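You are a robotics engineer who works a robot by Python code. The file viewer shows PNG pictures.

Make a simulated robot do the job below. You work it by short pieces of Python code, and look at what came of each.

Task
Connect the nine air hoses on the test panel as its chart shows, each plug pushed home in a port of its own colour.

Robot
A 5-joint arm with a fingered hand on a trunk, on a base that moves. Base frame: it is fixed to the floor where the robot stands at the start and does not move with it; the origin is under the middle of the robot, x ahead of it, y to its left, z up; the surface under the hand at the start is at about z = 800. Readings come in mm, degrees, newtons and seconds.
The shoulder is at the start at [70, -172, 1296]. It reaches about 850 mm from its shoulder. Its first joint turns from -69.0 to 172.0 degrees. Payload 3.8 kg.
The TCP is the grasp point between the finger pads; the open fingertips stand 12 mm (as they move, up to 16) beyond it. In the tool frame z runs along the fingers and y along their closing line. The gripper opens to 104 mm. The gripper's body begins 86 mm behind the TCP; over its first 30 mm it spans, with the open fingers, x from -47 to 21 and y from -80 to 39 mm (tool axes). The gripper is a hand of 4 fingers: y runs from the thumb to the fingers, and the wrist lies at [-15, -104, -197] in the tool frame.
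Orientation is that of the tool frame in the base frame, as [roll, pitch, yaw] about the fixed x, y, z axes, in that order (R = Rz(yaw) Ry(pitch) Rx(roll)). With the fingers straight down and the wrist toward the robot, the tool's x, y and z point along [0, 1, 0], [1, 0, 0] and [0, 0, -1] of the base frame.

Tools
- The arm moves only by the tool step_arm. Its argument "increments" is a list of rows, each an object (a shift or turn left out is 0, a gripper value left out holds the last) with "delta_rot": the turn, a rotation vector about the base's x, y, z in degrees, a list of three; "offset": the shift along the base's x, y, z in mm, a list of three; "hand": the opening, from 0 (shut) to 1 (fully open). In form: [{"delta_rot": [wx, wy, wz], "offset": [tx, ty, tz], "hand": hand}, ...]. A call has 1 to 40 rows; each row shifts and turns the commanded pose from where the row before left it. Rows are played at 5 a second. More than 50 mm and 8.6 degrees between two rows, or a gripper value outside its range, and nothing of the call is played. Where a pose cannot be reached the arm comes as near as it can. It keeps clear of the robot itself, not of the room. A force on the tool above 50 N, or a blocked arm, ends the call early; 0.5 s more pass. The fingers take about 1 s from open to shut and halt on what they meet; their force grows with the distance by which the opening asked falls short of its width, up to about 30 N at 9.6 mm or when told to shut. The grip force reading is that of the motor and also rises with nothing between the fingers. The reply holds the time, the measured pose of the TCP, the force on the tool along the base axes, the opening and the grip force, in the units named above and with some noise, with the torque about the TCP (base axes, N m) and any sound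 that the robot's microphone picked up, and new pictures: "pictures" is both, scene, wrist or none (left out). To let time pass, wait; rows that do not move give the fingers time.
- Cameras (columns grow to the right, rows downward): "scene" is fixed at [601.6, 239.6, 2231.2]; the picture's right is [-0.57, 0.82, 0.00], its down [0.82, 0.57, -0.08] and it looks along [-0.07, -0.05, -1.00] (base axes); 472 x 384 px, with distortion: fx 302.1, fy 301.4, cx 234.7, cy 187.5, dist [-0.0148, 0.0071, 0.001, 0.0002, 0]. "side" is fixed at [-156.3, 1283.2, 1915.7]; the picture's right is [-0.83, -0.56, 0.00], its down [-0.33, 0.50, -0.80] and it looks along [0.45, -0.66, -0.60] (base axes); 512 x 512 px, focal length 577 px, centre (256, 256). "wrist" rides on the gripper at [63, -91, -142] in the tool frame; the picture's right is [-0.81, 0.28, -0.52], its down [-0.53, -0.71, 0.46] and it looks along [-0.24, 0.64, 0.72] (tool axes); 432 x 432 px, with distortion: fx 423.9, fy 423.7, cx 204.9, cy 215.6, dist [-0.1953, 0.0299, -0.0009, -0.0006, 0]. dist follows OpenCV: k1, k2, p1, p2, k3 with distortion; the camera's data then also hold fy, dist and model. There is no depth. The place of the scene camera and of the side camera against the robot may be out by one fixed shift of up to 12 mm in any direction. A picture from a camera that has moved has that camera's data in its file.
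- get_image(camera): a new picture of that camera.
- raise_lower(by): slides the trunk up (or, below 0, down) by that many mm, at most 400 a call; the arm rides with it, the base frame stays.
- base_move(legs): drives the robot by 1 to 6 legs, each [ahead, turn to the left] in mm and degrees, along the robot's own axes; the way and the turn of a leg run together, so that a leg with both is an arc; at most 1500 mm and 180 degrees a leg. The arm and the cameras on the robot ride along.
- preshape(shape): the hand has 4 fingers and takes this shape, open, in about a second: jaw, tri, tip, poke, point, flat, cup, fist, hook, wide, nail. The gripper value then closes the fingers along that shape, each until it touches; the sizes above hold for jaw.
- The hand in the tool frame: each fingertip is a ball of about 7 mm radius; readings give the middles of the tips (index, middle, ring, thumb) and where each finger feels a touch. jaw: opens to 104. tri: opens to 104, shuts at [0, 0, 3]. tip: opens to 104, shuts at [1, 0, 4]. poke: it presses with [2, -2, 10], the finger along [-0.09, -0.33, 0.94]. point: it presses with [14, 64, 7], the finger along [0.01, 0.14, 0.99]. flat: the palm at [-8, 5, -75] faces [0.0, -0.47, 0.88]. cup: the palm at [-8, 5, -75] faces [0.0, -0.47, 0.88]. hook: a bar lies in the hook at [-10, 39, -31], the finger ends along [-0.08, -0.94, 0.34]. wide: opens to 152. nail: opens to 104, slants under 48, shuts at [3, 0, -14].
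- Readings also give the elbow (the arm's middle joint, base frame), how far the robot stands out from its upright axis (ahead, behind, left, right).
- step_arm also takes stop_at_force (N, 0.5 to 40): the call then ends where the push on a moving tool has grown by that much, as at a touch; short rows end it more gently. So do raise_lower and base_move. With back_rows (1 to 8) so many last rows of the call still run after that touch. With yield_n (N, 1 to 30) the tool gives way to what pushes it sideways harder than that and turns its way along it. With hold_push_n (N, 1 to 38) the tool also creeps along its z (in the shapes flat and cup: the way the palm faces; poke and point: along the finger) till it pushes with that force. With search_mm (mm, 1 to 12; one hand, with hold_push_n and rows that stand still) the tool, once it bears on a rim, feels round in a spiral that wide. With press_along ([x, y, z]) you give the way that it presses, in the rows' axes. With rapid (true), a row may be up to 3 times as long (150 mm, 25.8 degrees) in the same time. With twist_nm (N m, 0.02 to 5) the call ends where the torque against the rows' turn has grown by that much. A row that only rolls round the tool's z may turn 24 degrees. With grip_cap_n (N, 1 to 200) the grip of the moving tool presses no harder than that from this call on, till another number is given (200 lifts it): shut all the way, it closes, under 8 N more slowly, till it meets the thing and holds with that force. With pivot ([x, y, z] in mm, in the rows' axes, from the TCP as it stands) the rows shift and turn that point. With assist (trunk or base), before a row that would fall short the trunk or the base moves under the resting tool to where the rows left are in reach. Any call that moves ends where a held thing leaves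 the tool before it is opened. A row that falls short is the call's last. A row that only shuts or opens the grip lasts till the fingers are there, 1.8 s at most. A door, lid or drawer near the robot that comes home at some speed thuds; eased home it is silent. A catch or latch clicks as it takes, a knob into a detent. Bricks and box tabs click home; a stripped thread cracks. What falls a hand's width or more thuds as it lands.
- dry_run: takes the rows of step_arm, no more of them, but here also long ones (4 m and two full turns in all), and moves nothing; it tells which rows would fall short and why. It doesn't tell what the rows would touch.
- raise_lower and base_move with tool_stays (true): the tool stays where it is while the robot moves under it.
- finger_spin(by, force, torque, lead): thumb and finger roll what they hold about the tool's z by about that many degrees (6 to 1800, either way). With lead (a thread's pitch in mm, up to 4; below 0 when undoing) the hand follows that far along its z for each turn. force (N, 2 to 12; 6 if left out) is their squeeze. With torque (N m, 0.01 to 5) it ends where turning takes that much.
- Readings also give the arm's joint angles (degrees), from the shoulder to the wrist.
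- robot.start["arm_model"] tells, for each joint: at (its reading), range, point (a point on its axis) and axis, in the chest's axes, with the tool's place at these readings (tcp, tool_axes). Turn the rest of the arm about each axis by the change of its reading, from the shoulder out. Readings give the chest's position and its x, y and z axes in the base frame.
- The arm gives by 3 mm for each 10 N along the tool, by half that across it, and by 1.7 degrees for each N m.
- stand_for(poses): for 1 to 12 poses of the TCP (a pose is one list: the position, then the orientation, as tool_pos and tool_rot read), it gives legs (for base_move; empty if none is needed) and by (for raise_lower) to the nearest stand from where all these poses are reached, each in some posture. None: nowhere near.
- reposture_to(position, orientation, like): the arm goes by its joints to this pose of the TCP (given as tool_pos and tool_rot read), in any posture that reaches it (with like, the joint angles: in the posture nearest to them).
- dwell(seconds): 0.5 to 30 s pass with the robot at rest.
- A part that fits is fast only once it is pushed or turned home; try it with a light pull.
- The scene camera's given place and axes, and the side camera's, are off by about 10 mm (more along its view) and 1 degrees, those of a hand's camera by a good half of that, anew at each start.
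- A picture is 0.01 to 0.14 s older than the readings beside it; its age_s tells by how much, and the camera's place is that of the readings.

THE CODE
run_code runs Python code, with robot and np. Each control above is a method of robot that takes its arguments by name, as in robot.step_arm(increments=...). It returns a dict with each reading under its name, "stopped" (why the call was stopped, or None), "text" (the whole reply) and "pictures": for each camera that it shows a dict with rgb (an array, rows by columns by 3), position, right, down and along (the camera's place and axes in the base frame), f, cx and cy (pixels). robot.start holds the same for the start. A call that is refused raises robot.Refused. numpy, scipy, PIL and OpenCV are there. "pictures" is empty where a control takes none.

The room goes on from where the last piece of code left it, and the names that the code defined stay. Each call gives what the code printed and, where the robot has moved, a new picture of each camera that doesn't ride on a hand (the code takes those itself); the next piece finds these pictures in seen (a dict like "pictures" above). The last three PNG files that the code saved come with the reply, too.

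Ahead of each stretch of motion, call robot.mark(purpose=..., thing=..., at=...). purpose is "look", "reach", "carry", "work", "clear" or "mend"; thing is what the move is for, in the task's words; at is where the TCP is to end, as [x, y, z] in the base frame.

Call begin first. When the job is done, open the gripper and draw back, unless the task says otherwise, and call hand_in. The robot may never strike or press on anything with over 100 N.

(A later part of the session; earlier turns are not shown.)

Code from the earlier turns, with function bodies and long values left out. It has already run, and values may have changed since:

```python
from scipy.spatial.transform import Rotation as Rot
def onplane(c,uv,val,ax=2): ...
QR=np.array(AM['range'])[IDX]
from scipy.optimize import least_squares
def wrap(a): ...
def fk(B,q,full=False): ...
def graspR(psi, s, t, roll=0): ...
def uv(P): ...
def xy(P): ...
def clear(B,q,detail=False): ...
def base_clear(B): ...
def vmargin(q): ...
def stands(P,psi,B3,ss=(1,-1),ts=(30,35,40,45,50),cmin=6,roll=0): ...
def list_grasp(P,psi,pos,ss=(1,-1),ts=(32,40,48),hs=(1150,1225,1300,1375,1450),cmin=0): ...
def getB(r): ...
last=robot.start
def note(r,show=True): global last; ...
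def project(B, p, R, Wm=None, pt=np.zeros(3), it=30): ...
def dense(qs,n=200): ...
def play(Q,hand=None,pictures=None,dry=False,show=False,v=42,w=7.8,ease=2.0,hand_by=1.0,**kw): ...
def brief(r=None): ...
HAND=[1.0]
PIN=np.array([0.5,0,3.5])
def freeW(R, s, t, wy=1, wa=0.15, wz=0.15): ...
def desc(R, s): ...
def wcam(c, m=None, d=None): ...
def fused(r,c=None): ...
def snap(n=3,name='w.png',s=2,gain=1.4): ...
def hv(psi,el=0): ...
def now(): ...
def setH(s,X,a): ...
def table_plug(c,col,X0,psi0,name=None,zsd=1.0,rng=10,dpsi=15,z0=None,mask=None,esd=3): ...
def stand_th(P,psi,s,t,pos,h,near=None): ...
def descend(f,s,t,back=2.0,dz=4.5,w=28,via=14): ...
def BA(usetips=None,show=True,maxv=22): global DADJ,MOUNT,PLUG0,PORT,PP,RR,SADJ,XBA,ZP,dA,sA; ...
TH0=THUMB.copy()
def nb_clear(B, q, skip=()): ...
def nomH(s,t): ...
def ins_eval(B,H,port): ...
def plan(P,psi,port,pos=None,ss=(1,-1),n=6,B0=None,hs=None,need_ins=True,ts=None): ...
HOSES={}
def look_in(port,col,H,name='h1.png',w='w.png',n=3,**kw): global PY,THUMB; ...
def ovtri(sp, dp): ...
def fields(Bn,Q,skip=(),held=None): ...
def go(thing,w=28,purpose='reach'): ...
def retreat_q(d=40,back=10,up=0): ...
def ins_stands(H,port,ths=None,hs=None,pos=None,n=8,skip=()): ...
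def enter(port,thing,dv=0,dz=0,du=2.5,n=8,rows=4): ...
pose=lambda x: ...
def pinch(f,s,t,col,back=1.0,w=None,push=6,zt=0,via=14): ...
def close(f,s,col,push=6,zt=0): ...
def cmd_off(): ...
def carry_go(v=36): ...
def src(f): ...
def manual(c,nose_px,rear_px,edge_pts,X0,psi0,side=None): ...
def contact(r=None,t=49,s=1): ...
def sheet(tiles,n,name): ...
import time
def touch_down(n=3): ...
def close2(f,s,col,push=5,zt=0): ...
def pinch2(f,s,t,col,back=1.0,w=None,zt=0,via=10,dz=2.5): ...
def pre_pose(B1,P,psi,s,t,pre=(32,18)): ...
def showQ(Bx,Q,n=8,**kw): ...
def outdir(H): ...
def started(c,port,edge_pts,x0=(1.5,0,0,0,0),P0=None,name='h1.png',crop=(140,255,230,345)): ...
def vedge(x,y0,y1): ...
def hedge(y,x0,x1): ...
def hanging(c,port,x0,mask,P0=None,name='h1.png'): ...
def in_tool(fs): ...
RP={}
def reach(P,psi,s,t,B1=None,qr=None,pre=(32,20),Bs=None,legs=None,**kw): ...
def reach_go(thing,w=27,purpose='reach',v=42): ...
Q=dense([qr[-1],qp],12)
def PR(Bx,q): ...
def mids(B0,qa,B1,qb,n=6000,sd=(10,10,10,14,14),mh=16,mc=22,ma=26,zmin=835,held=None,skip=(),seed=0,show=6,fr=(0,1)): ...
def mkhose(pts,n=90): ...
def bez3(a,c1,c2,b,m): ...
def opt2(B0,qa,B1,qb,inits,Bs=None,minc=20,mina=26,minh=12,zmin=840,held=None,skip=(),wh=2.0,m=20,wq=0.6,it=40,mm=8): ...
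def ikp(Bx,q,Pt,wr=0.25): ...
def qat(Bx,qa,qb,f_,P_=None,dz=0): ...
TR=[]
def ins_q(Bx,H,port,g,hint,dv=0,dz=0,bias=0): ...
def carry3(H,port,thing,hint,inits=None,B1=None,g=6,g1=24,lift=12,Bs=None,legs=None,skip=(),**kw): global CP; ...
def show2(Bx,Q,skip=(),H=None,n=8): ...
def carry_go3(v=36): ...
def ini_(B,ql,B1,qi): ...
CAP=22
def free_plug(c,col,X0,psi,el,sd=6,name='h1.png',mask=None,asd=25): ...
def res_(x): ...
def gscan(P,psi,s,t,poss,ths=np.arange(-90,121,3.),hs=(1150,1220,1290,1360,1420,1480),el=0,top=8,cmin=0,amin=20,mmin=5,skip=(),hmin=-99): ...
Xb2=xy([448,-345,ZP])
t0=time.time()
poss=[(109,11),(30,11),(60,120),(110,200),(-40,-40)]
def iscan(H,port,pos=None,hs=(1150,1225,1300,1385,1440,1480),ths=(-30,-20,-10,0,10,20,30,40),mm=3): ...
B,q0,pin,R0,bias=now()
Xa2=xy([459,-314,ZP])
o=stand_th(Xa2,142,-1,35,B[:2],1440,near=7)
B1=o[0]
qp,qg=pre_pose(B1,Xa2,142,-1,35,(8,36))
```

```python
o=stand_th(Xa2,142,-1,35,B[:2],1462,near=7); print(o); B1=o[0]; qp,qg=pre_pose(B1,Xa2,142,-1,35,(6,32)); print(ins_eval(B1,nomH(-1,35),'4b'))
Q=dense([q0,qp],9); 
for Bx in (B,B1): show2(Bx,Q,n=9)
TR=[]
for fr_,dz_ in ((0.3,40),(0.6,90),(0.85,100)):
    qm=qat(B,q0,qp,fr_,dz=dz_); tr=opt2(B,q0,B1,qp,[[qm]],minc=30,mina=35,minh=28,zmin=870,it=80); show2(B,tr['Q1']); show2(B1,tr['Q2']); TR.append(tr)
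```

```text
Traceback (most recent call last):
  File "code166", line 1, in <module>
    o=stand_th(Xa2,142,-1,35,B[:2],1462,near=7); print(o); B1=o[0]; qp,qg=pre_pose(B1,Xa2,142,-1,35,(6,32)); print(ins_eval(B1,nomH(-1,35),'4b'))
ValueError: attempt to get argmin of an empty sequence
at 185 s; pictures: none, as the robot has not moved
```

```python
for h_,t_ in ((1440,35),(1445,34),(1450,33)):
    try:
        o=stand_th(Xa2,142,-1,t_,B[:2],h_,near=7); print(o); pre_pose(o[0],Xa2,142,-1,t_,(6,28))
    except Exception as e: print(h_,t_,'none')
o=stand_th(Xa2,142,-1,34,B[:2],1445,near=7); B1=o[0]; qp,qg=pre_pose(B1,Xa2,142,-1,34,(6,28))
Q=dense([q0,qp],9); 
for Bx in (B,B1): show2(Bx,Q,n=9)
TR=[]
for fr_,dz_ in ((0.3,40),(0.6,90),(0.85,100)):
    qm=qat(B,q0,qp,fr_,dz=dz_); tr=opt2(B,q0,B1,qp,[[qm]],minc=30,mina=35,minh=28,zmin=870,it=80); show2(B,tr['Q1']); show2(B1,tr['Q2']); TR.append(tr)
```

```text
(array([ 109.8 ,   10.3 ,    6.28, 1440.  ]), array([ 25.06,  21.93,  24.98, -97.69, 104.1 ]))
grasp [142.   35.3   0. ] [ 25.  22.  25. -98. 104.] {'table_hand': 20} | pre [142.8  36.7   1.5] [  22.   23.   35. -107.  103.] [26, 81, 42]
(array([ 109.8 ,   10.3 ,    6.46, 1445.  ]), array([ 24.74,  21.83,  24.69, -96.4 , 104.95]))
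grasp [142.   34.3   0. ] [ 25.  22.  24. -97. 105.] {'table_hand': 21} | pre [142.9  35.7   1.6] [  22.   23.   35. -106.  103.] [26, 83, 44]
(array([ 109.8 ,   10.3 ,    6.66, 1450.  ]), array([ 24.43,  21.74,  24.35, -95.07, 105.81]))
grasp [142.   33.3   0. ] [ 25.  22.  24. -95. 106.] {'table_hand': 21} | pre [142.9  34.6   1.6] [  21.   23.   35. -105.  104.] [26, 86, 46]
grasp [142.   34.3   0. ] [ 25.  22.  24. -97. 105.] {'table_hand': 21} | pre [142.9  35.7   1.6] [  22.   23.   35. -106.  103.] [26, 83, 44]
hand [ 47.  20.  26.  25.  11.   7.  -3. -27. -25.] min -27 arm min 24 hoses [ 24.  74.  85.  73.  46.  15. -22. -31. -18.] min -31 margin 9
    [[690, -238, 1011], [711, -304, 995], [711, -357, 968], [695, -390, 931], [669, -398, 888], [638, -381, 845], [605, -341, 808], [572, -281, 783], [541, -210, 775]]
hand [ 62.   5. -38. -62. -64. -44.  -5.  33.  26.] min -64 arm min -11 hoses [85. 85. 85. 85. 85. 85. 85. 85. 44.] min 44 margin 9
    [[600, -384, 1072], [603, -453, 1055], [589, -504, 1028], [565, -531, 991], [537, -533, 949], [512, -508, 905], [491, -460, 868], [475, -394, 843], [464, -317, 835]]
cost 1035 order 1 mid q [-24.  46. 113. -86. 117.] sweep hand 80 arm 55 hoses 32
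hand [ 47.  53.  62.  72.  82.  91. 100. 101.] min 47 arm min 40 hoses [24. 26. 29. 35. 36. 37. 35. 32.] min 24 margin 16
    [[690, -238, 1011], [680, -245, 1000], [669, -248, 987], [658, -249, 972], [648, -248, 957], [638, -246, 941], [627, -244, 926], [615, -244, 910]]
hand [80. 86. 90. 92. 70. 51. 36. 26.] min 26 arm min 55 hoses [85. 85. 85. 85. 85. 74. 58. 44.] min 44 margin 8
    [[527, -369, 971], [521, -365, 949], [514, -360, 925], [507, -354, 901], [499, -347, 879], [490, -339, 860], [480, -330, 845], [464, -317, 835]]
cost 1138 order 1 mid q [  -5.   40.   94. -107.  110.] sweep hand 37 arm 86 hoses 29
hand [47. 50. 58. 66. 76. 69. 54. 37.] min 37 arm min 40 hoses [24. 27. 34. 38. 41. 36. 33. 29.] min 24 margin 8
    [[690, -238, 1011], [682, -249, 997], [674, -256, 982], [665, -262, 966], [657, -268, 950], [648, -274, 934], [640, -279, 918], [630, -286, 902]]
hand [43. 40. 44. 54. 66. 48. 34. 26.] min 26 arm min 83 hoses [85. 85. 85. 85. 85. 77. 61. 44.] min 44 margin 8
    [[529, -413, 963], [524, -414, 941], [517, -407, 918], [508, -393, 895], [499, -376, 874], [489, -356, 857], [478, -336, 843], [464, -317, 835]]
cost 22262 order 1 mid q [  29.   34.    8. -109.  111.] sweep hand 17 arm 31 hoses 6
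hand [47. 42. 48. 30. 27. 30. 33. 23.] min 23 arm min 30 hoses [24. 81. 71. 51. 50. 57. 59.  6.] min 6 margin 4
    [[690, -238, 1011], [692, -321, 972], [666, -384, 929], [625, -425, 896], [579, -444, 874], [536, -439, 860], [500, -404, 849], [476, -331, 838]]
hand [17. 35. 49. 60. 53. 45. 36. 26.] min 17 arm min 37 hoses [85. 85. 85. 83. 74. 64. 54. 44.] min 44 margin 6
    [[368, -416, 898], [399, -395, 887], [422, -380, 879], [438, -369, 871], [450, -360, 863], [457, -349, 854], [461, -337, 845], [464, -317, 835]]
at 185 s; pictures: none, as the robot has not moved
```

```python
RP.update(P=Xa2,psi=142,s=-1,t=34,B1=B1,qr=None,pre=(6,28),tr=TR[0],legs=None)
c=reach_go('blue hose plug',v=42)
f=table_plug(c,'b',Xa2,142,'h1.png',mask=TH0+[-6,22],esd=3)
```

```text
path clr hand 43 arm 40 plugs/hoses 25 margin 16 [[690, -238, 1011], [671, -248, 990], [652, -249, 964], [634, -245, 936], [615, -244, 910]]
grasp [142.   34.4   0. ] [ 25.  22.  23. -96. 105.] {'table_hand': 21} | pre [142.9  35.9   1.6] [  22.   23.   34. -106.  103.] [26, 83, 43]
  path clr hand 23 arm 56 plugs/hoses 46 margin 8 [[527, -367, 971], [517, -361, 929], [504, -351, 887], [487, -337, 853], [464, -317, 835]]
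t 192.1 tcp uv [ 465.4 -318.8  838.2] B [ 109.6   11.4    6.6 1444.7] q [  22.2   23.    34.4 -105.8  103.1] F uv [-0.1  0.2  0. ] w 29.4 gf 0.0 bias [-1.  -1.7 -0.5] [-0.   0.1 -0. ] stopped None
on bench [ 457.71 -317.52  807.12] [147.14   0.16] sd [1.3  0.08 0.87 0.37 0.55] 107 111 0.21
at 192 s; pictures: scene, side, w.png, h1.png
```

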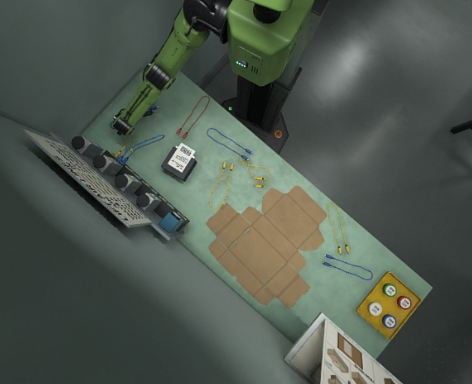

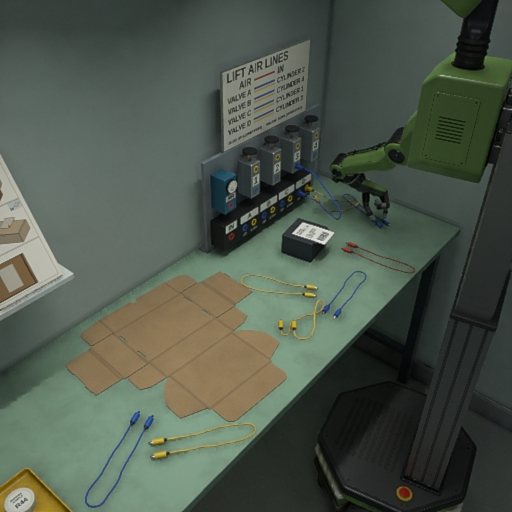

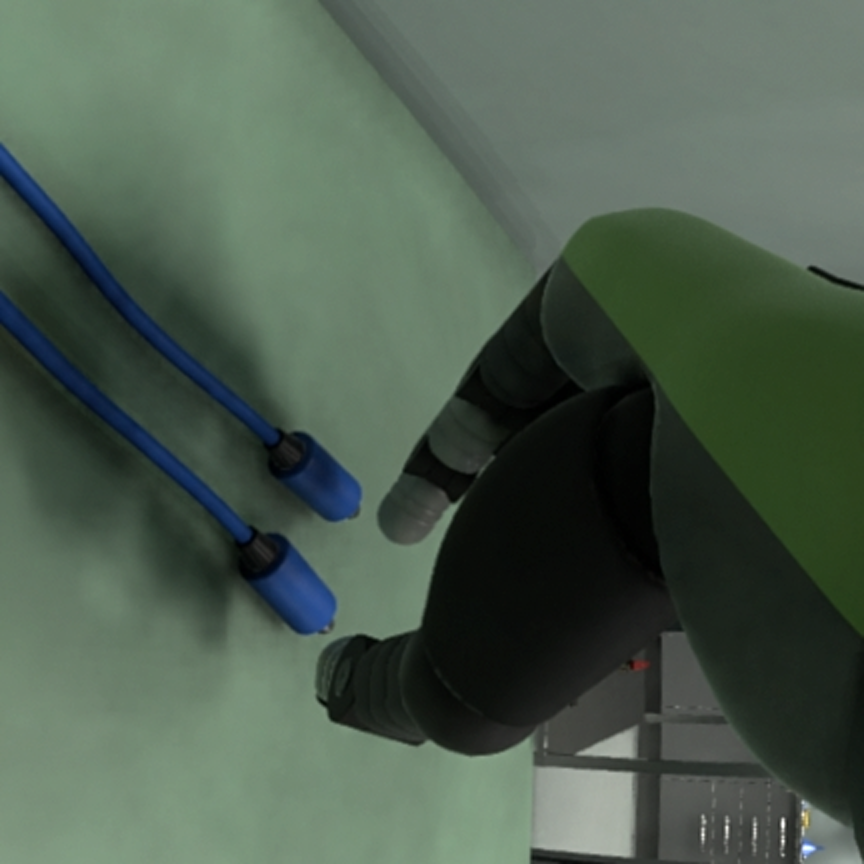

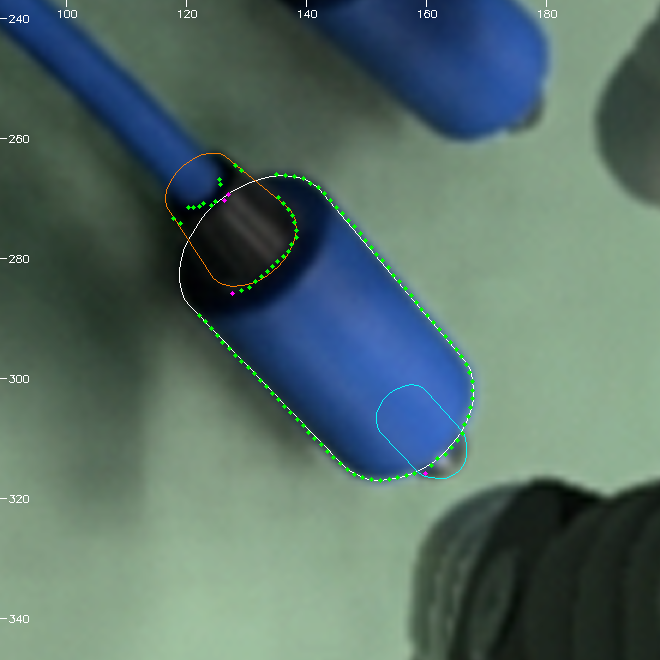

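```python
wc=wcam(c); Xq=onplane(wc,(160,238),ZP); f2=table_plug(c,'b',Xq,152,'a.png',mask=TH0+[-6,22],esd=1,rng=5)
d_=f2['X']-f['X']; print('twin along %.1f side %.1f'%(d_@hv(f['x'][3]),d_@hv(f['x'][3]+90)))
B=getB(last)
for ff in (f,f2):
  for ps_ in (ff['x'][3],ff['x'][3]-3): pre_pose(B,ff['X'],ps_,-1,34,(6,28))
```

```text
on bench [ 447.75 -346.02  806.95] [157.74   0.41] sd [1.43 0.16 0.88 0.47 0.42] 103 103 0.22
twin along -4.2 side 29.9
grasp [146.4  28.5  -0.2] [  14.   22.   45. -101.  107.] {'table_hand': 22} | pre [147.   28.8   1. ] [  12.   23.   53. -108.  106.] [26, 109, 48]
grasp [144.1  33.1  -0. ] [ 21.  22.  32. -99. 104.] {'table_hand': 21} | pre [144.8  34.1   1.3] [  19.   23.   41. -107.  103.] [26, 91, 49]
grasp [154.1  18.9  -1.4] [  1.  25.  64. -97. 108.] {'table_hand': 24} | pre [154.6  18.8  -0.1] [  -0.   26.   71. -103.  108.] [27, 158, 78]
grasp [152.6  21.8  -0.8] [  4.  25.  59. -98. 107.] {'table_hand': 24} | pre [153.1  21.9   0.5] [   3.   26.   66. -104.  106.] [26, 145, 74]
at 192 s; pictures: a.png
```

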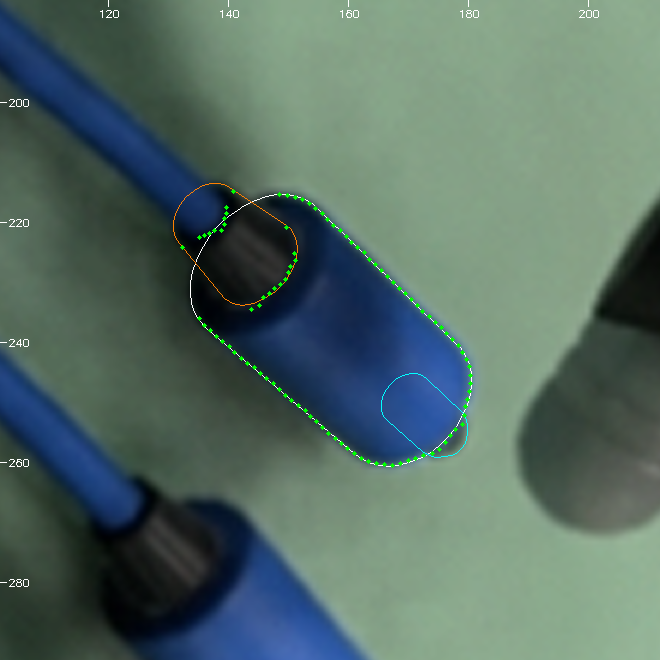

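```python
def take(f,s,t,col,psi=None,back=1.5,w=None,via=9,push=5.5,cap=14,side=0,zt=0):
    fh=dict(X=f['X']+hv(f['x'][3]+90)*side,x=np.r_[f['X'],f['x'][3] if psi is None else psi,0])
    Q=descend(fh,s,t,back=back,dz=2.3+zt,via=via); r=play(Q,hand=None if w is None else w/104,v=18,hand_by=0.5)
    if r['stopped']: print(r['text']); raise RuntimeError('stopped')
    print('down',r['ft_force'],r.get('touch'),'pinch z %.1f'%(now()[2]+now()[4])[2])
    for i in range(4):
        r=note(robot.step_arm(increments=[{}]*(4 if i==0 else 2),hold_push_n=push,press_along=[0,0,-1],grip_cap_n=200),False); z=(now()[2]+now()[4])[2]; t_=r.get('touch') or [None]*4
        print('pressed',r['ft_force'],'pinch z %.1f'%z,'w',r['gripper_width'],'gf',r['grasp_force'],t_)
        if r['ft_force'][2]>push-1.6: break
    if t_[1] or t_[2] or z>ZP+4+zt or r['grasp_force']>2 or not(t_[0] and t_[3]): print('UNEXPECTED TOUCH'); snap(3,gain=2); return None
    return shut(f,s,col,push,cap,zt)
def shut(f,s,col,push=5.5,cap=14,zt=0):
    global CAP
    r=note(robot.step_arm(increments=[{'hand':0.0},{}],hold_push_n=push+0.5,press_along=[0,0,-1],grip_cap_n=200),False); HAND[0]=0
    for i in range(2):
        ft=np.array(r['fingertips']); print('shut',r['time_s'],'F',r['ft_force'],'gf',r['grasp_force'],'w',r['gripper_width'],ft[0],ft[3],r.get('touch'))
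        if r['grasp_force']>20 and np.linalg.norm(ft[0]-ft[3])<25.3: break
        r=note(robot.step_arm(increments=[{}],hold_push_n=push,press_along=[0,0,-1]),False)
    rb=r; CAP=cap
    r=note(robot.step_arm(increments=[{'offset':[0,0,4.5]},{'offset':[0,0,4.5]}],grip_cap_n=cap),False); brief()
    p,R=fused(rb); Hg=setH(s,R.T@(np.r_[f['X'][:2],ZP+zt]-p),R.T@hv(f['x'][3])); Hg['X'][1]=-0.5; print('expected in hand',Hg['X'],round(Hg['t'],1),round(Hg['e'],1)); contact(t=Hg['t'],s=s)
    H=look_in(None,col,Hg,st=2,se=2,dts=(0,),rng=3.6); return H or Hg
robot.mark(purpose='reach',thing='blue hose plug',at=list(f['X'].round(0)))
H=take(f,-1,33.5,'b',psi=144,back=2.5,w=21)
```

```text
pinch pose [143.9  32.4  -0. ] [ 20.94  22.19  32.29 -98.64 104.88] {'table_hand': 21}
path: hand clr 23 (at 0.99) arm 82 tcp 13 joint margin 9; tcp uv [[466, -317, 839], [466, -318, 835], [465, -318, 832], [465, -319, 829], [464, -319, 826], [463, -319, 822], [463, -319, 819], [462, -319, 816]] [ 462. -318.  813.]
down [1.0, 0.3, 2.9] [[2.9, 28.1, -11.1], None, None, None] pinch z 808.9
pressed [0.9, 0.1, 6.0] pinch z 808.5 w 22.3 gf 6.7 [[2.6, 18.5, 12.5], None, None, [2.6, -20.7, 11.5]]
UNEXPECTED TOUCH
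at 195 s; pictures: scene, side, w.png
```

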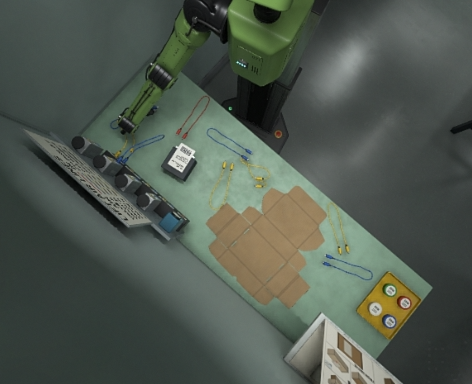

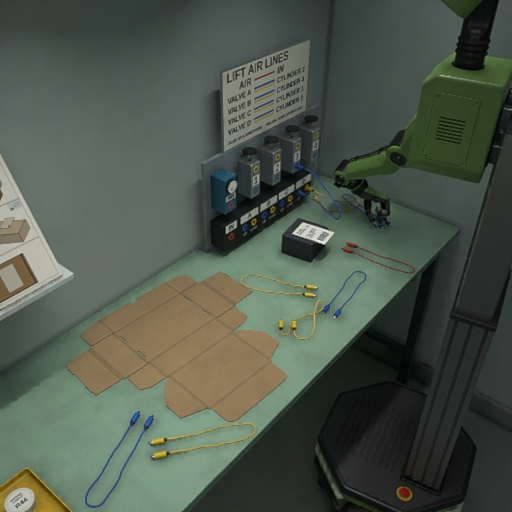

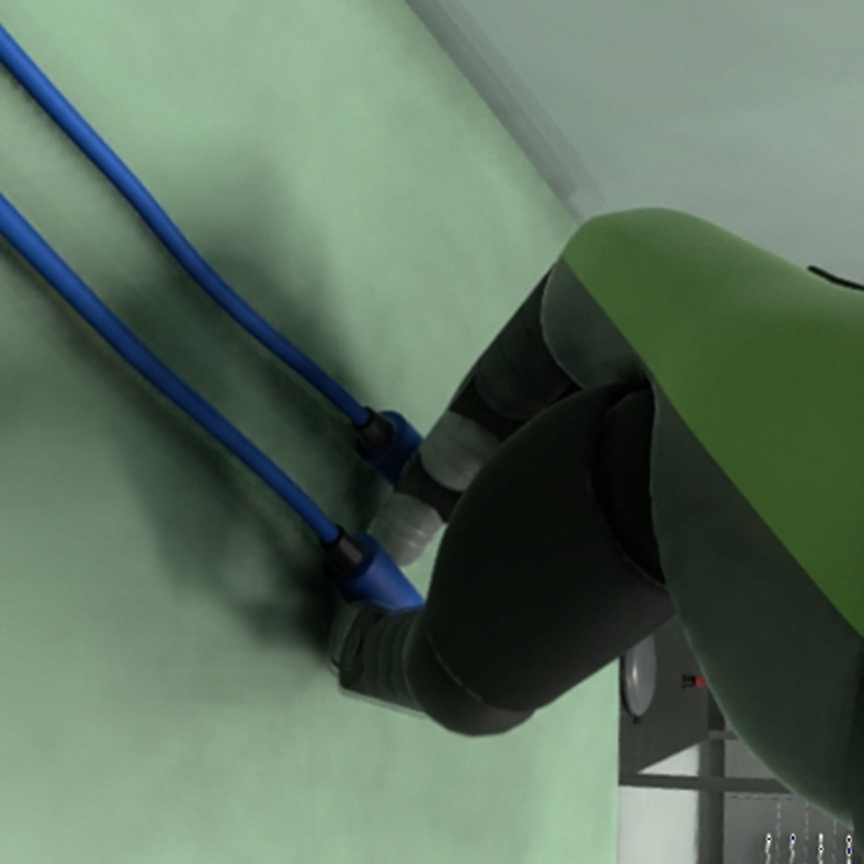

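```python
r=note(robot.step_arm(increments=[{}]*2,hold_push_n=3.8,press_along=[0,0,-1]),False); print(r['ft_force'],r['gripper_width'],r['grasp_force'],r['fingertips'],r.get('touch'))
if r['grasp_force']<2: H=shut(f,-1,'b',push=4.5,cap=14)
```

```text
[1.0, 0.0, 5.0] 19.8 0.9 [[0.9, 14.8, 3.1], [-8.9, -3.3, -49.0], [-25.2, -7.8, -56.7], [-0.2, -17.5, 3.0]] [[3.8, 15.7, 12.7], None, None, [3.4, -19.6, 11.6]]
shut 196.8 F [0.5, -1.0, 0.4] gf 28.9 w 14.0 [5.8 9.1 1.9] [-3.5 -9.9  1. ] [[5.0, 5.2, 4.2], None, None, [-0.9, -6.9, 1.6]]
t 198.1 tcp uv [ 462.2 -319.2  818.5] B [ 110.5   11.4    6.6 1444.1] q [  19.8   22.5   35.8 -101.4  105. ] F uv [-1.1  0.5 -0.6] w 14.4 gf 6.3 bias [-1.7  0.3 -0.3] [-0.   0.1  0. ] stopped None
expected in hand [ 2.1  -0.5   7.27] 32.2 3.3
t 198.1 tips [1.  9.4 3. ] [ -3.4 -12.9   2.4] touch-tip (along,out,y) [(0.1, 0.7, -4.0), (-1.7, 1.9, 5.2)] touch gap [-1.6  1.6 13.1] gf 6.3 w 14.4 F [-1.1  0.5 -0.6]
in hand [-1.97 -0.87  7.52 30.48 11.03] sd [0.47 0.54 0.93 1.08 0.89] 59 60 0.42
rings {}
plug centre from the tips middle: along 3.2, outward 3.7; tips apart 22.7 w 14.4 gf 6.3 [[1.3, 5.4, 3.6], None, None, [-0.9, -7.7, 3.1]]
   e from the tips 8.9
at 198 s; pictures: scene, side, w.png, h1.png
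```

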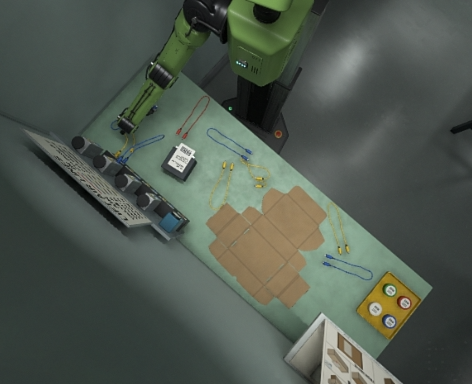

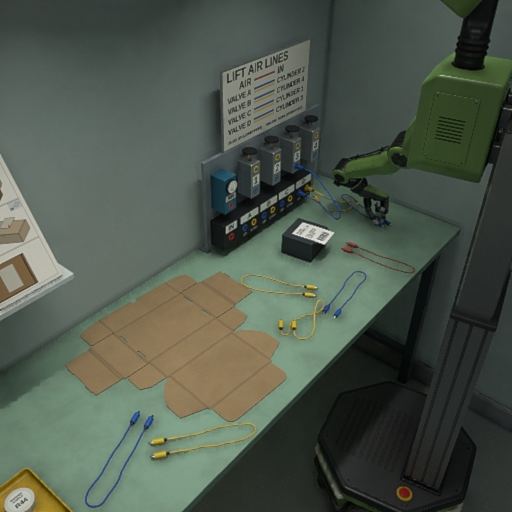

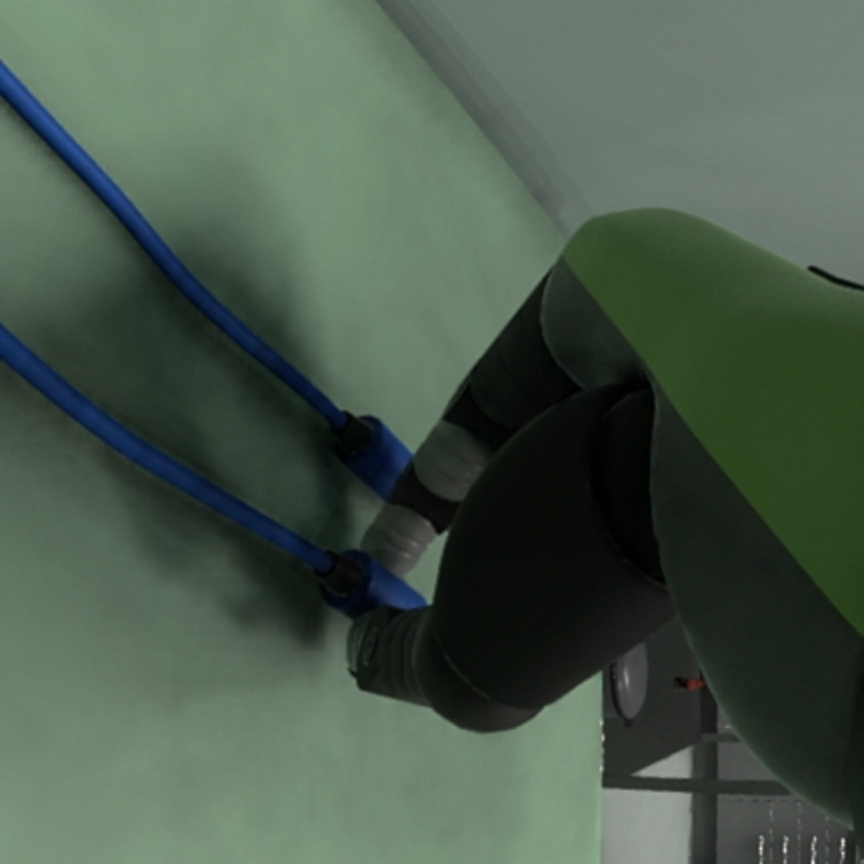

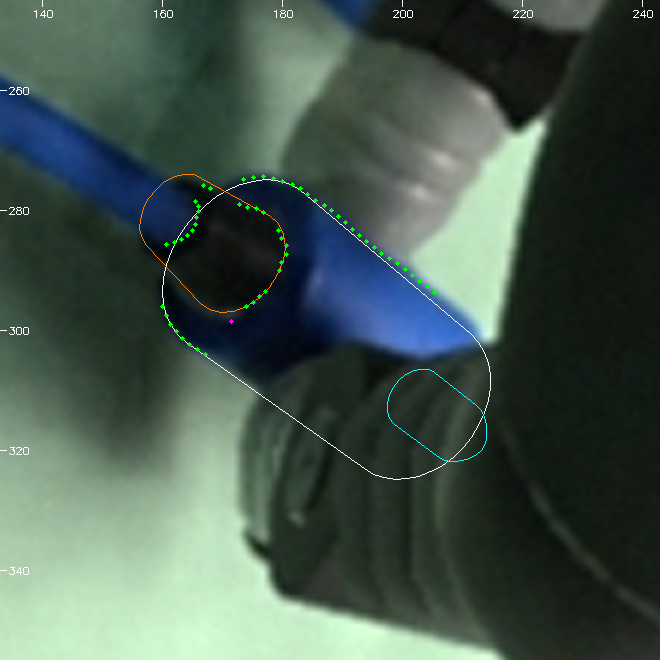

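```python
robot.mark(purpose='mend',thing='blue hose plug',at=list(f['X'].round(0)))
r=note(robot.step_arm(increments=[{'offset':[0,0,-4.0]},{'offset':[0,0,-0.5],'hand':27/104},{}],grip_cap_n=200),False); HAND[0]=27/104; brief(); print(r.get('touch'),r['fingertips'])
c=snap(4,gain=1.8); fn=table_plug(c,'b',f['X'],147,'h1.png',mask=TH0+[-6,22],esd=1,rng=6)
B,q0,pin,R0,bias=now(); print(uv(pin+bias).round(1),desc(R0,-1))
```

```text
t 200.9 tcp uv [ 460.2 -319.8  814.6] B [ 110.3   11.6    6.6 1444.1] q [  20.    22.3   34.3 -100.2  105. ] F uv [-0.6  0.5  0.2] w 27.9 gf 0.2 bias [-0.  -1.1  0.6] [-0.1 -0.1 -0. ] stopped None
None [[0.3, 20.0, 3.6], [-8.1, -3.9, -46.8], [-25.1, -8.0, -55.2], [-1.2, -21.4, 2.6]]
on bench [ 457.31 -314.46  807.01] [156.18  -0.03] sd [1.33 0.15 0.86 0.57 0.65] 61 63 0.22
[ 458.9 -318.7  811.2] [144.   32.6   0.5]
at 201 s; pictures: scene, side, w.png, h1.png
```

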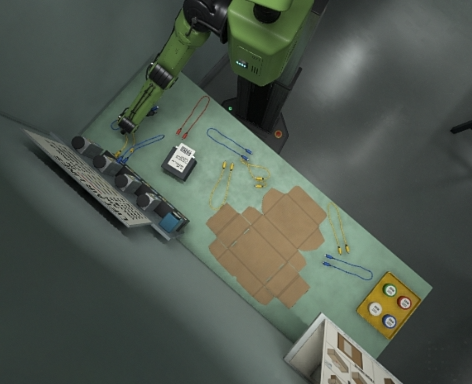

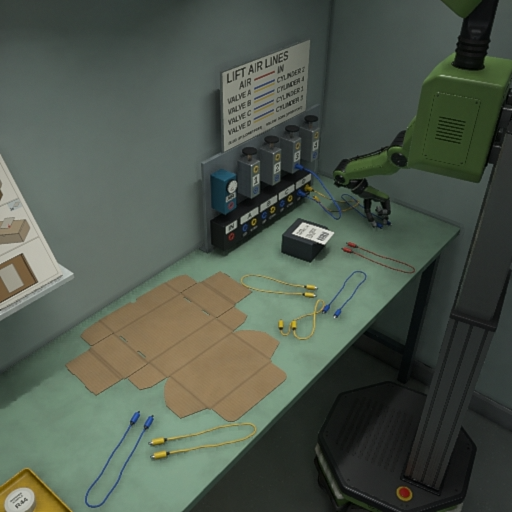

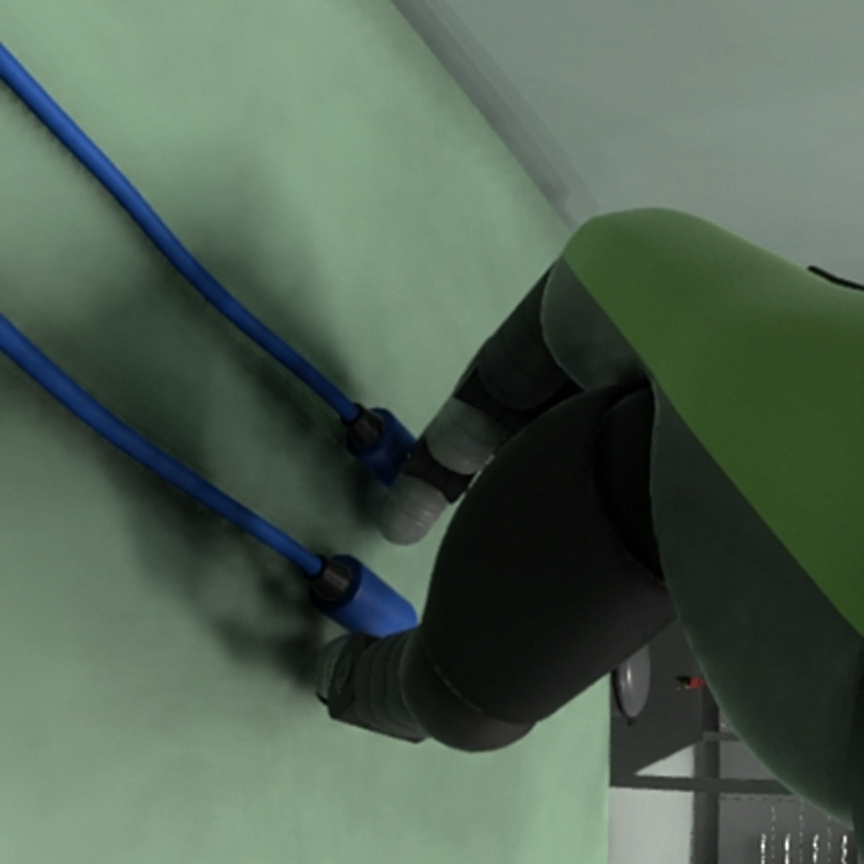

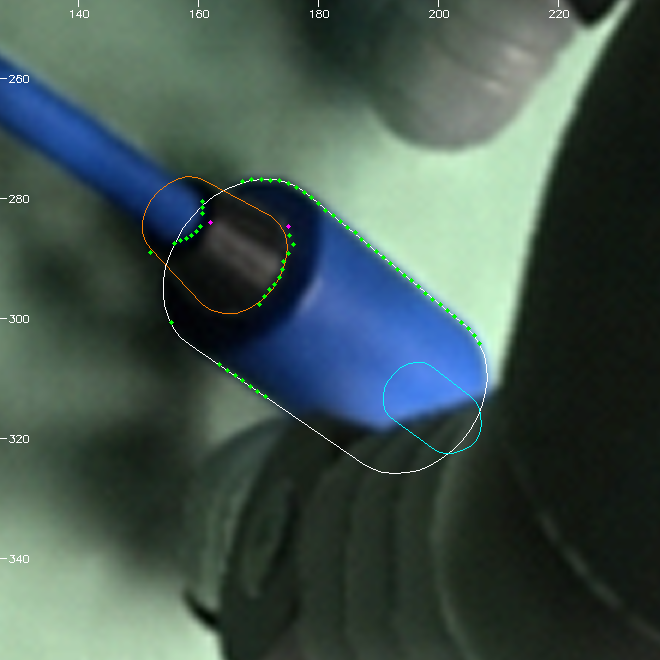

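```python
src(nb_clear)
Hm=nomH(-1,54)
for port in ('4b','4y','3y','Cy','Cb','By','Bb'): iscan(Hm,port,hs=(1200,1300,1400),ths=(-30,-15,0,15,30,45))
```

```text
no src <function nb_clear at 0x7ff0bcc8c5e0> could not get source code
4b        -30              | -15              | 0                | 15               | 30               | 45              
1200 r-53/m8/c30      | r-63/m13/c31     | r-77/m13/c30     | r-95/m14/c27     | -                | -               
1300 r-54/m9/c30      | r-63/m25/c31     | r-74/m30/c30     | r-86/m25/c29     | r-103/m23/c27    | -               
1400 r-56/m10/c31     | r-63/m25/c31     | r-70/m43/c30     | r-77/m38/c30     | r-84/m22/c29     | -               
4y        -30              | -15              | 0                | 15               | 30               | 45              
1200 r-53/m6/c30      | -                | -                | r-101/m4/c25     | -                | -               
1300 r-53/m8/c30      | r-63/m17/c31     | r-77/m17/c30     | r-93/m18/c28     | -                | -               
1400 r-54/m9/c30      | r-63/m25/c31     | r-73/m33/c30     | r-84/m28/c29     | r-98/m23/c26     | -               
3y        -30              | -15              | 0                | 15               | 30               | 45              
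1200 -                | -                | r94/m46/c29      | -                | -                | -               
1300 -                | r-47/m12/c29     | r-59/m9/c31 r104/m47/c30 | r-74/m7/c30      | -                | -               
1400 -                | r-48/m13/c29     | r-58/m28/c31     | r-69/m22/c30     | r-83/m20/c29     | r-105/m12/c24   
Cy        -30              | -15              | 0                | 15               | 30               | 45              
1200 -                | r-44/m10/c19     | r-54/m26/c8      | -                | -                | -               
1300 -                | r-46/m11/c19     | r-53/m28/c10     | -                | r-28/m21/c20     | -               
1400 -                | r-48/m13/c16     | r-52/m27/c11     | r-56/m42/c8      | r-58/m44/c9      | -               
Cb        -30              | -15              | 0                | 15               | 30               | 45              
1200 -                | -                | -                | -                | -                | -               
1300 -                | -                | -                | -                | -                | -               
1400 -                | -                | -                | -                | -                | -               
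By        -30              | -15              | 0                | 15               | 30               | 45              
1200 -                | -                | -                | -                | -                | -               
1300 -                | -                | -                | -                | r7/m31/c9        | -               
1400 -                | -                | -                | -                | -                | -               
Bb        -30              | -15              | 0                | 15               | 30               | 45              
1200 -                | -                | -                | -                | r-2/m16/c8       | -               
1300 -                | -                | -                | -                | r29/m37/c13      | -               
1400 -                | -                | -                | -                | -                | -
at 201 s; pictures: none, as the robot has not moved
```

```python
def iall(H,port,poss,hs=(1120,1180,1240,1300,1360,1420,1480),ths=np.arange(-60,91,7.5),mm=8,cmin=4,nbmin=3):
    out=[]
    for pos in poss:
        for h_ in hs:
            for th_ in ths:
                Bx=np.r_[pos,th_,h_]
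                if base_clear(Bx[None])[0]<25: continue
                for o in ins_eval(Bx,H,port):
                    if o['m']>mm and o['ch']>cmin and o['ca']>22 and o['nb']>nbmin: o['B']=Bx; out.append(o)
    return out
def isum(out):
    bins={}
    for o in out: bins.setdefault(int(np.round(o['roll']/20)*20),[]).append(o)
    for k in sorted(bins):
        b=bins[k]; o=max(b,key=lambda o:min(o['m'],25)+min(o['ch'],20)); print('    roll~%d n=%d best'%(k,len(b)),o['B'].round(0),'r%d m%d c%d a%d nb%d'%(o['roll'],o['m'],o['ch'],o['ca'],o['nb']),o['q'])
t0=time.time(); IA={}
for port in ('Cy','Cb','By','Bb','Ay','Ab','IN'):
    for s,t_ in ((-1,54),(1,48)):
        IA[port,s]=iall(nomH(s,t_),port,[(109,11),(110,200)],hs=(1150,1230,1310,1390,1470),ths=np.arange(-50,71,10.)); print(port,s); isum(IA[port,s])
    if time.time()-t0>200: break
print(time.time()-t0)
```

```text
Cy -1
    roll~-60 n=12 best [ 110.  200.   40. 1470.] r-63 m32 c19 a97 nb33 [-21.  45.  44.  -8. -65.]
    roll~-40 n=6 best [ 109.   11.  -10. 1230.] r-48 m16 c17 a56 nb30 [  21.   -7.   98.  -79. -132.]
    roll~-20 n=1 best [ 109.   11.   30. 1310.] r-24 m22 c20 a71 nb24 [-41.  72. 102. -17. -14.]
    roll~20 n=1 best [ 110.  200.   20. 1230.] r11 m37 c19 a70 nb13 [-28.  73.  56.  54.   6.]
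Cy 1
    roll~0 n=2 best [ 110.  200.   10. 1150.] r0 m28 c24 a57 nb18 [  3.  53. 107. -84. 133.]
    roll~20 n=15 best [ 110.  200.    0. 1150.] r11 m28 c24 a41 nb15 [ 19.  35. 102. -84. 116.]
    roll~40 n=8 best [ 109.   11.   10. 1230.] r31 m25 c24 a73 nb7 [  7.  26. 111. -87. 138.]
    roll~80 n=2 best [ 110.  200.   30. 1310.] r72 m20 c24 a127 nb6 [ -46.   70.   57.   28. -125.]
    roll~100 n=1 best [ 109.   11.   40. 1390.] r96 m34 c7 a64 nb22 [ -32.   48.   55.   34. -126.]
Cb -1
Cb 1
    roll~0 n=2 best [ 110.  200.   10. 1150.] r6 m22 c19 a47 nb57 [  7.  47. 110. -90. 131.]
    roll~20 n=13 best [ 110.  200.  -10. 1230.] r27 m38 c24 a72 nb42 [ 24.  15.  90. -75. 111.]
    roll~40 n=23 best [ 109.   11.    0. 1230.] r45 m28 c24 a46 nb33 [ 15.   7. 106. -85. 129.]
    roll~60 n=5 best [ 110.  200.   40. 1390.] r59 m21 c24 a123 nb25 [ -45.   59.   57.   12. -136.]
    roll~80 n=2 best [ 110.  200.   30. 1310.] r81 m23 c19 a103 nb25 [ -43.   68.   61.   29. -122.]
By -1
    roll~20 n=1 best [ 109.   11.   30. 1310.] r13 m32 c11 a87 nb55 [-27.  53.  92.  11.  -8.]
By 1
Bb -1
    roll~0 n=1 best [ 109.   11.   30. 1230.] r5 m22 c11 a77 nb63 [-29.  65. 112. -13.  -1.]
    roll~40 n=1 best [ 109.   11.   30. 1310.] r36 m38 c8 a58 nb63 [-18.  41.  80.  32.  -2.]
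Bb 1
Ay -1
    roll~-100 n=2 best [ 110.  200.   60. 1310.] r-98 m16 c13 a104 nb63 [-43.  56.  94. -84. -53.]
    roll~-80 n=4 best [ 110.  200.   40. 1310.] r-74 m34 c19 a106 nb63 [-23.  50. 102. -72. -68.]
    roll~-60 n=19 best [ 109.   11.   50. 1310.] r-57 m27 c19 a108 nb63 [-15.  41. 108. -79. -60.]
    roll~-40 n=20 best [ 109.   11.   20. 1230.] r-37 m25 c19 a42 nb63 [ 12.   7. 111. -81. -97.]
    roll~-20 n=3 best [ 109.   11.   50. 1310.] r-27 m25 c19 a108 nb63 [-37.  63. 112. -46. -12.]
    roll~0 n=1 best [ 109.   11.   40. 1310.] r-3 m30 c14 a80 nb63 [-27.  52. 106. -20. -15.]
Ay 1
Ab -1
    roll~-100 n=2 best [ 110.  200.   60. 1310.] r-94 m23 c19 a115 nb63 [-37.  55.  97. -86. -56.]
    roll~-80 n=2 best [ 110.  200.   50. 1310.] r-80 m29 c20 a109 nb63 [-29.  53. 102. -79. -60.]
    roll~-60 n=10 best [ 110.  200.   10. 1230.] r-52 m30 c19 a49 nb63 [  15.   11.  106.  -82. -113.]
    roll~-40 n=26 best [ 109.   11.   40. 1310.] r-40 m30 c20 a95 nb63 [ -3.  26. 106. -70. -70.]
    roll~-20 n=8 best [ 110.  200.   40. 1390.] r-20 m32 c20 a102 nb63 [-33.  54.  87.  -9. -24.]
    roll~0 n=1 best [ 109.   11.   40. 1230.] r2 m19 c5 a70 nb63 [-25.  60. 117. -29.  -4.]
Ab 1
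IN -1
    roll~-80 n=3 best [ 110.  200.   50. 1310.] r-71 m32 c25 a118 nb63 [-21.  47. 104. -80. -62.]
    roll~-60 n=4 best [ 110.  200.   30. 1310.] r-52 m33 c25 a105 nb63 [ -1.  27. 103. -71. -86.]
    roll~-40 n=19 best [ 110.  200.   10. 1230.] r-43 m25 c24 a47 nb63 [  17.    3.  105.  -81. -110.]
    roll~-20 n=13 best [ 109.   11.   30. 1230.] r-26 m27 c21 a42 nb63 [ 13.   7. 109. -76. -83.]
    roll~0 n=3 best [ 110.  200.   40. 1390.] r-3 m36 c19 a80 nb63 [-27.  47.  83.   3. -20.]
IN 1
    roll~20 n=1 best [ 110.  200.   60. 1390.] r15 m11 c24 a117 nb63 [ -34.   48.   92.  -78. -161.]
    roll~40 n=6 best [ 110.  200.   10. 1230.] r48 m28 c24 a46 nb63 [ 14.  10. 107. -85. 140.]
    roll~60 n=11 best [ 110.  200.   10. 1390.] r51 m29 c24 a111 nb63 [  9.   8.  80. -53. 142.]
    roll~80 n=9 best [ 110.  200.   40. 1310.] r78 m21 c24 a72 nb63 [ -41.   64.   99.  -18. -120.]
    roll~100 n=1 best [ 109.   11.   50. 1310.] r92 m33 c19 a45 nb63 [ -26.   44.  101.  -26. -128.]
45.10239815711975
at 201 s; pictures: none, as the robot has not moved
```

```python
def level_sols(Bx,P,s,t,psis=np.arange(-180,180,3.)):
    # headings at which a level pinch of tilt t is reachable from this stand
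    out=[]
    for ps_ in psis:
        Rg=graspR(ps_,s,t)
        try: q,R=project(Bx,np.array(P,float),Rg,freeW(Rg,s,t,1,1,1),PIN)
        except Exception as e: continue
        if q is None: continue
        err=np.degrees(np.linalg.norm(Rot.from_matrix(R@Rg.T).as_rotvec())); ep=np.linalg.norm(PR(Bx,q)[0]-P)
        out.append((ps_,err,ep,q))
    res=[]
    for i,o in enumerate(out):
        if o[1]<2.5 and o[2]<1 and (i==0 or o[1]<=out[i-1][1]) and (i==len(out)-1 or o[1]<=out[i+1][1]): res.append(o)
    return res
B=getB(last); t0=time.time()
for P_ in ((420,-240),(480,-240),(540,-280),(480,-300)):
    for t_ in (54,20):
        X_=xy([*P_,ZP+2]); print(P_,t_,[(o[0],o[3].round(0).tolist(),clear(B,o[3],True),round(float(fields(B[None],o[3][None])[2][0]))) for o in level_sols(B,X_,-1,t_)])
print(time.time()-t0)
```

```text
(420, -240) 54 [(np.float64(-33.0), [-37.0, 19.0, 78.0, 22.0, -50.0], {'table_hand': 14}, 85)]
(420, -240) 20 [(np.float64(-66.0), [-37.0, 23.0, 95.0, -18.0, -4.0], {'table_hand': 26}, 85), (np.float64(138.0), [1.0, 15.0, 70.0, -110.0, 126.0], {'table_hand': 26}, 11)]
(480, -240) 54 [(np.float64(-36.0), [-30.0, 19.0, 77.0, 15.0, -48.0], {'table_hand': 14}, 55)]
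(480, -240) 20 [(np.float64(-72.0), [-28.0, 22.0, 92.0, -25.0, -1.0], {'table_hand': 26}, 30), (np.float64(135.0), [13.0, 16.0, 54.0, -107.0, 126.0], {'table_hand': 26}, -14)]
(540, -280) 54 [(np.float64(-39.0), [-22.0, 23.0, 70.0, 14.0, -43.0], {'table_hand': 14}, 46)]
(540, -280) 20 [(np.float64(-81.0), [-18.0, 25.0, 83.0, -29.0, 6.0], {'table_hand': 26}, 34)]
(480, -300) 54 [(np.float64(-36.0), [-30.0, 26.0, 71.0, 21.0, -41.0], {'table_hand': 14}, 85)]
(480, -300) 20 [(np.float64(-75.0), [-29.0, 29.0, 88.0, -21.0, 8.0], {'table_hand': 26}, 79), (np.float64(141.0), [12.0, 21.0, 52.0, -102.0, 117.0], {'table_hand': 26}, 27)]
14.85915732383728
at 201 s; pictures: none, as the robot has not moved
```

```python
qp_,qg_=pre_pose(B,fn['X'],155,-1,20,(6,28))
Hs_=nomH(-1,19); qe=np.array([-30.0,26.0,71.0,21.0,-41.0])
Q=dense([qg_,qe],11); show2(B,Q,H=Hs_,n=11)
print([ (np.round(uv(PR(B,q)[1][:,2]),2)).tolist() for q in Q])
for th_,h_ in ((6.6,1444),(15,1444),(25,1444),(15,1350),(25,1350),(6.6,1350)):
    Bx=np.r_[B[:2],th_,h_]; X_=xy([480,-260,ZP+2]); print(th_,h_,[(o[0],o[3].round(0).tolist(),clear(Bx,o[3],True)) for o in level_sols(Bx,X_,-1,54,np.arange(-90,90,3.))])
```

```text
grasp [149.4  21.1  -1.7] [   5.   22.   61. -101.  111.] {'table_hand': 24} | pre [149.9  20.8  -0.6] [   4.   23.   67. -107.  110.] [26, 138, 52]
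hand [ -1. -28. -26. -27. -26. -30. -31. -28. -26. -27.   3.] min -31 arm min 92 hoses [47. 49. 41. 40. 45. 54. 60. 62. 73. 85. 85.] min 40 margin 14
    [[457, -314, 808], [460, -318, 783], [463, -322, 764], [465, -325, 750], [467, -328, 741], [469, -330, 737], [473, -331, 738], [478, -328, 746], [482, -323, 760], [484, -314, 782], [482, -302, 811]]
    nose heading/elev [(155, 2), (172, 2), (-169, 0), (-150, -3), (-131, -5), (-111, -6), (-92, -3), (-74, 2), (-58, 10), (-43, 21), (-29, 34)]
[[-0.31, 0.18, -0.93], [-0.33, 0.2, -0.92], [-0.36, 0.18, -0.91], [-0.38, 0.11, -0.92], [-0.36, -0.0, -0.93], [-0.29, -0.13, -0.95], [-0.15, -0.26, -0.95], [0.03, -0.36, -0.93], [0.25, -0.43, -0.87], [0.49, -0.44, -0.75], [0.7, -0.4, -0.59]]
6.6 1444 [(np.float64(-36.0), [-30.0, 21.0, 75.0, 17.0, -45.0], {'table_hand': 14})]
15 1444 [(np.float64(-24.0), [-35.0, 27.0, 69.0, 28.0, -42.0], {'table_hand': 14})]
25 1444 [(np.float64(-12.0), [-39.0, 30.0, 59.0, 44.0, -39.0], {'table_hand': 14})]
15 1350 [(np.float64(-6.0), [-50.0, 45.0, 88.0, 29.0, -35.0], {'table_hand': 14, 'wall_arm': 43})]
25 1350 [(np.float64(9.0), [-55.0, 48.0, 76.0, 48.0, -37.0], {'table_hand': 14, 'wall_arm': 40})]
6.6 1350 [(np.float64(-24.0), [-43.0, 36.0, 97.0, 11.0, -38.0], {'table_hand': 14})]
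at 201 s; pictures: none, as the robot has not moved
```

```python
def ik_way(Bx,H,q,P_,hd,el=0,we=0.25,wh=0.6,wq=0.04):
    Pt=xy(P_); q0_=q.copy()
    def res_(x):
        p,R=fk(Bx,x)[:2]; a=uv(R@H['a']); return np.r_[p+R@H['X']-Pt,wrap(np.degrees(np.arctan2(a[1],a[0]))-hd)*wh,(np.degrees(np.arcsin(a[2]))-el)*we,(x-q0_)*wq]
    return least_squares(res_,np.clip(q,QR[:,0]+8,QR[:,1]-8),bounds=(QR[:,0]+7,QR[:,1]-7)).x
def ways(Bx,H,q,W,**kw):
    out=[q]
    for w in W: out.append(ik_way(Bx,H,out[-1],w[:3],*w[3:],**kw)); print(w,out[-1].round(0),'roll %.0f'%np.degrees(np.arcsin(PR(Bx,out[-1])[1][2,1])))
    return out
qp_,qg_=pre_pose(B,fn['X'],153,-1,17,(6,28))
Hs_=nomH(-1,17)
Xe=xy([520,-322,ZP+2]); e_=level_sols(B,Xe,-1,54,np.arange(-60,0,1.)); print([(o[0],o[3].round(0),clear(B,o[3],True)) for o in e_])
W=[(440,-310,822,163,0),(395,-308,832,178,0),(355,-330,840,215,0),(348,-365,845,260,0),(385,-375,845,300,10),(450,-350,838,325,24),(505,-326,826,328,32)]
qs=ways(B,Hs_,qg_,W); Q=dense(qs+[e_[0][3]],120); show2(B,Q,H=Hs_,n=12)
```

```text
grasp [148.4  24.6  -1.1] [   9.   22.   55. -102.  109.] {'table_hand': 23} | pre [149.   24.6   0. ] [   7.   23.   62. -108.  108.] [27, 125, 48]
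[(np.float64(-39.0), array([-24.,  27.,  66.,  19., -38.]), {'table_hand': 14})]
(440, -310, 822, 163, 0) [  -4.   23.   77. -102.  108.] roll -4
(395, -308, 832, 178, 0) [-17.  25.  92. -97. 100.] roll -8
(355, -330, 840, 215, 0) [-33.  31. 103. -78.  76.] roll -13
(348, -365, 845, 260, 0) [-46.  41. 104. -49.  47.] roll -15
(385, -375, 845, 300, 10) [-45.  42. 100. -33.   9.] roll -17
(450, -350, 838, 325, 24) [-38.  36.  93. -17. -22.] roll -15
(505, -326, 826, 328, 32) [-30.  31.  81.  -1. -33.] roll -7
hand [-1.  7. 16. 22. 28. 27. 31. 32. 28. 22. 13.  1.] min -1 arm min 56 hoses [44. 53. 76. 72. 85. 85. 85. 85. 85. 85. 58. 48.] min 44 margin 13
    [[457, -314, 808], [454, -312, 816], [428, -309, 826], [391, -309, 833], [367, -319, 840], [343, -347, 839], [341, -366, 844], [373, -369, 845], [417, -365, 841], [472, -339, 834], [510, -323, 822], [520, -322, 809]]
    nose heading/elev [(154, 7), (159, 2), (166, 0), (179, 0), (-157, 0), (-132, 1), (-106, 1), (-72, 6), (-43, 15), (-32, 24), (-31, 31), (-33, 36)]
at 201 s; pictures: none, as the robot has not moved
```

```python
def take(f,s,t,col,psi=None,back=1.5,w=None,via=9,push=3.0,cap=14,side=0,zt=0):
    fh=dict(X=f['X']+hv(f['x'][3]+90)*side,x=np.r_[f['X'],f['x'][3] if psi is None else psi,0])
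    Q=descend(fh,s,t,back=back,dz=2.6+zt,via=via); r=play(Q,hand=None if w is None else w/104,v=18,hand_by=0.5)
    if r['stopped']: print(r['text']); raise RuntimeError('stopped')
    print('down',r['ft_force'],r.get('touch'),'pinch z %.1f'%(now()[2]+now()[4])[2])
    for i in range(4):
        r=note(robot.step_arm(increments=[{}]*(4 if i==0 else 2),hold_push_n=push,press_along=[0,0,-1],grip_cap_n=200),False); z=(now()[2]+now()[4])[2]; t_=r.get('touch') or [None]*4
        print('pressed',r['ft_force'],'pinch z %.1f'%z,'w',r['gripper_width'],'gf',r['grasp_force'],t_)
        if r['ft_force'][2]>push-0.9: break
    if t_[1] or t_[2] or z>ZP+4+zt or r['grasp_force']>2 or not(t_[0] or t_[3]): print('UNEXPECTED TOUCH'); snap(3,gain=2); return None
    return shut(f,s,col,4.5,cap,zt)
robot.mark(purpose='mend',thing='blue hose plug',at=list(fn['X'].round(0)))
H=take(fn,-1,22,'b',psi=149,back=1.5,via=1,cap=12)
```

```text
pinch pose [146.9  25.3  -0.5] [  10.48   21.9    51.97 -101.85  109.18] {'table_hand': 23}
path: hand clr 24 (at 0.00) arm 99 tcp 13 joint margin 13; tcp uv [[460, -319, 814], [461, -318, 814], [461, -317, 814], [461, -316, 814], [461, -316, 814], [461, -316, 813], [461, -315, 813], [460, -315, 813]] [ 459. -315.  812.]
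down [-0.1, 0.4, -0.4] None pinch z 810.4
pressed [-0.8, -1.3, 2.6] pinch z 809.8 w 28.0 gf 0.0 [[2.4, 23.0, 12.3], None, None, None]
shut 205.2 F [-1.1, -1.2, 6.8] gf 30.5 w 5.4 [ 1.1 11.2  4.2] [-0.1 -8.7  2.3] [[0.8, 8.1, 6.0], None, None, [0.4, -4.8, 3.0]]
t 206.1 tcp uv [ 460.2 -313.9  819. ] B [ 109.4   11.8    6.6 1444.2] q [   9.8   22.1   54.7 -103.9  109.1] F uv [ 0.6  0.4 -0.8] w 6.5 gf 5.5 bias [-0.2 -0.5  0.2] [ 0.1  0.  -0.1] stopped None
expected in hand [ 0.26 -0.5   6.64] 25.2 9.1
t 206.1 tips [ 1.1 11.2  4.2] [  1.1 -12.1   2.1] touch-tip (along,out,y) [(-0.5, 1.5, -4.9), (-0.2, 2.7, 5.4)] touch gap [ 0.5  0.6 13. ] gf 5.5 w 6.5 F [ 0.6  0.4 -0.8]
in hand [ 2.51  0.03  5.94 25.61  4.28] sd [0.37 0.54 0.92 1.03 0.79] 56 62 0.37
rings {}
plug centre from the tips middle: along -0.0, outward 3.1; tips apart 23.4 w 6.5 gf 5.5 [[2.2, 6.3, 5.3], None, None, [2.4, -6.7, 4.5]]
   e from the tips -2.2
at 206 s; pictures: scene, side, w.png, h1.png
```

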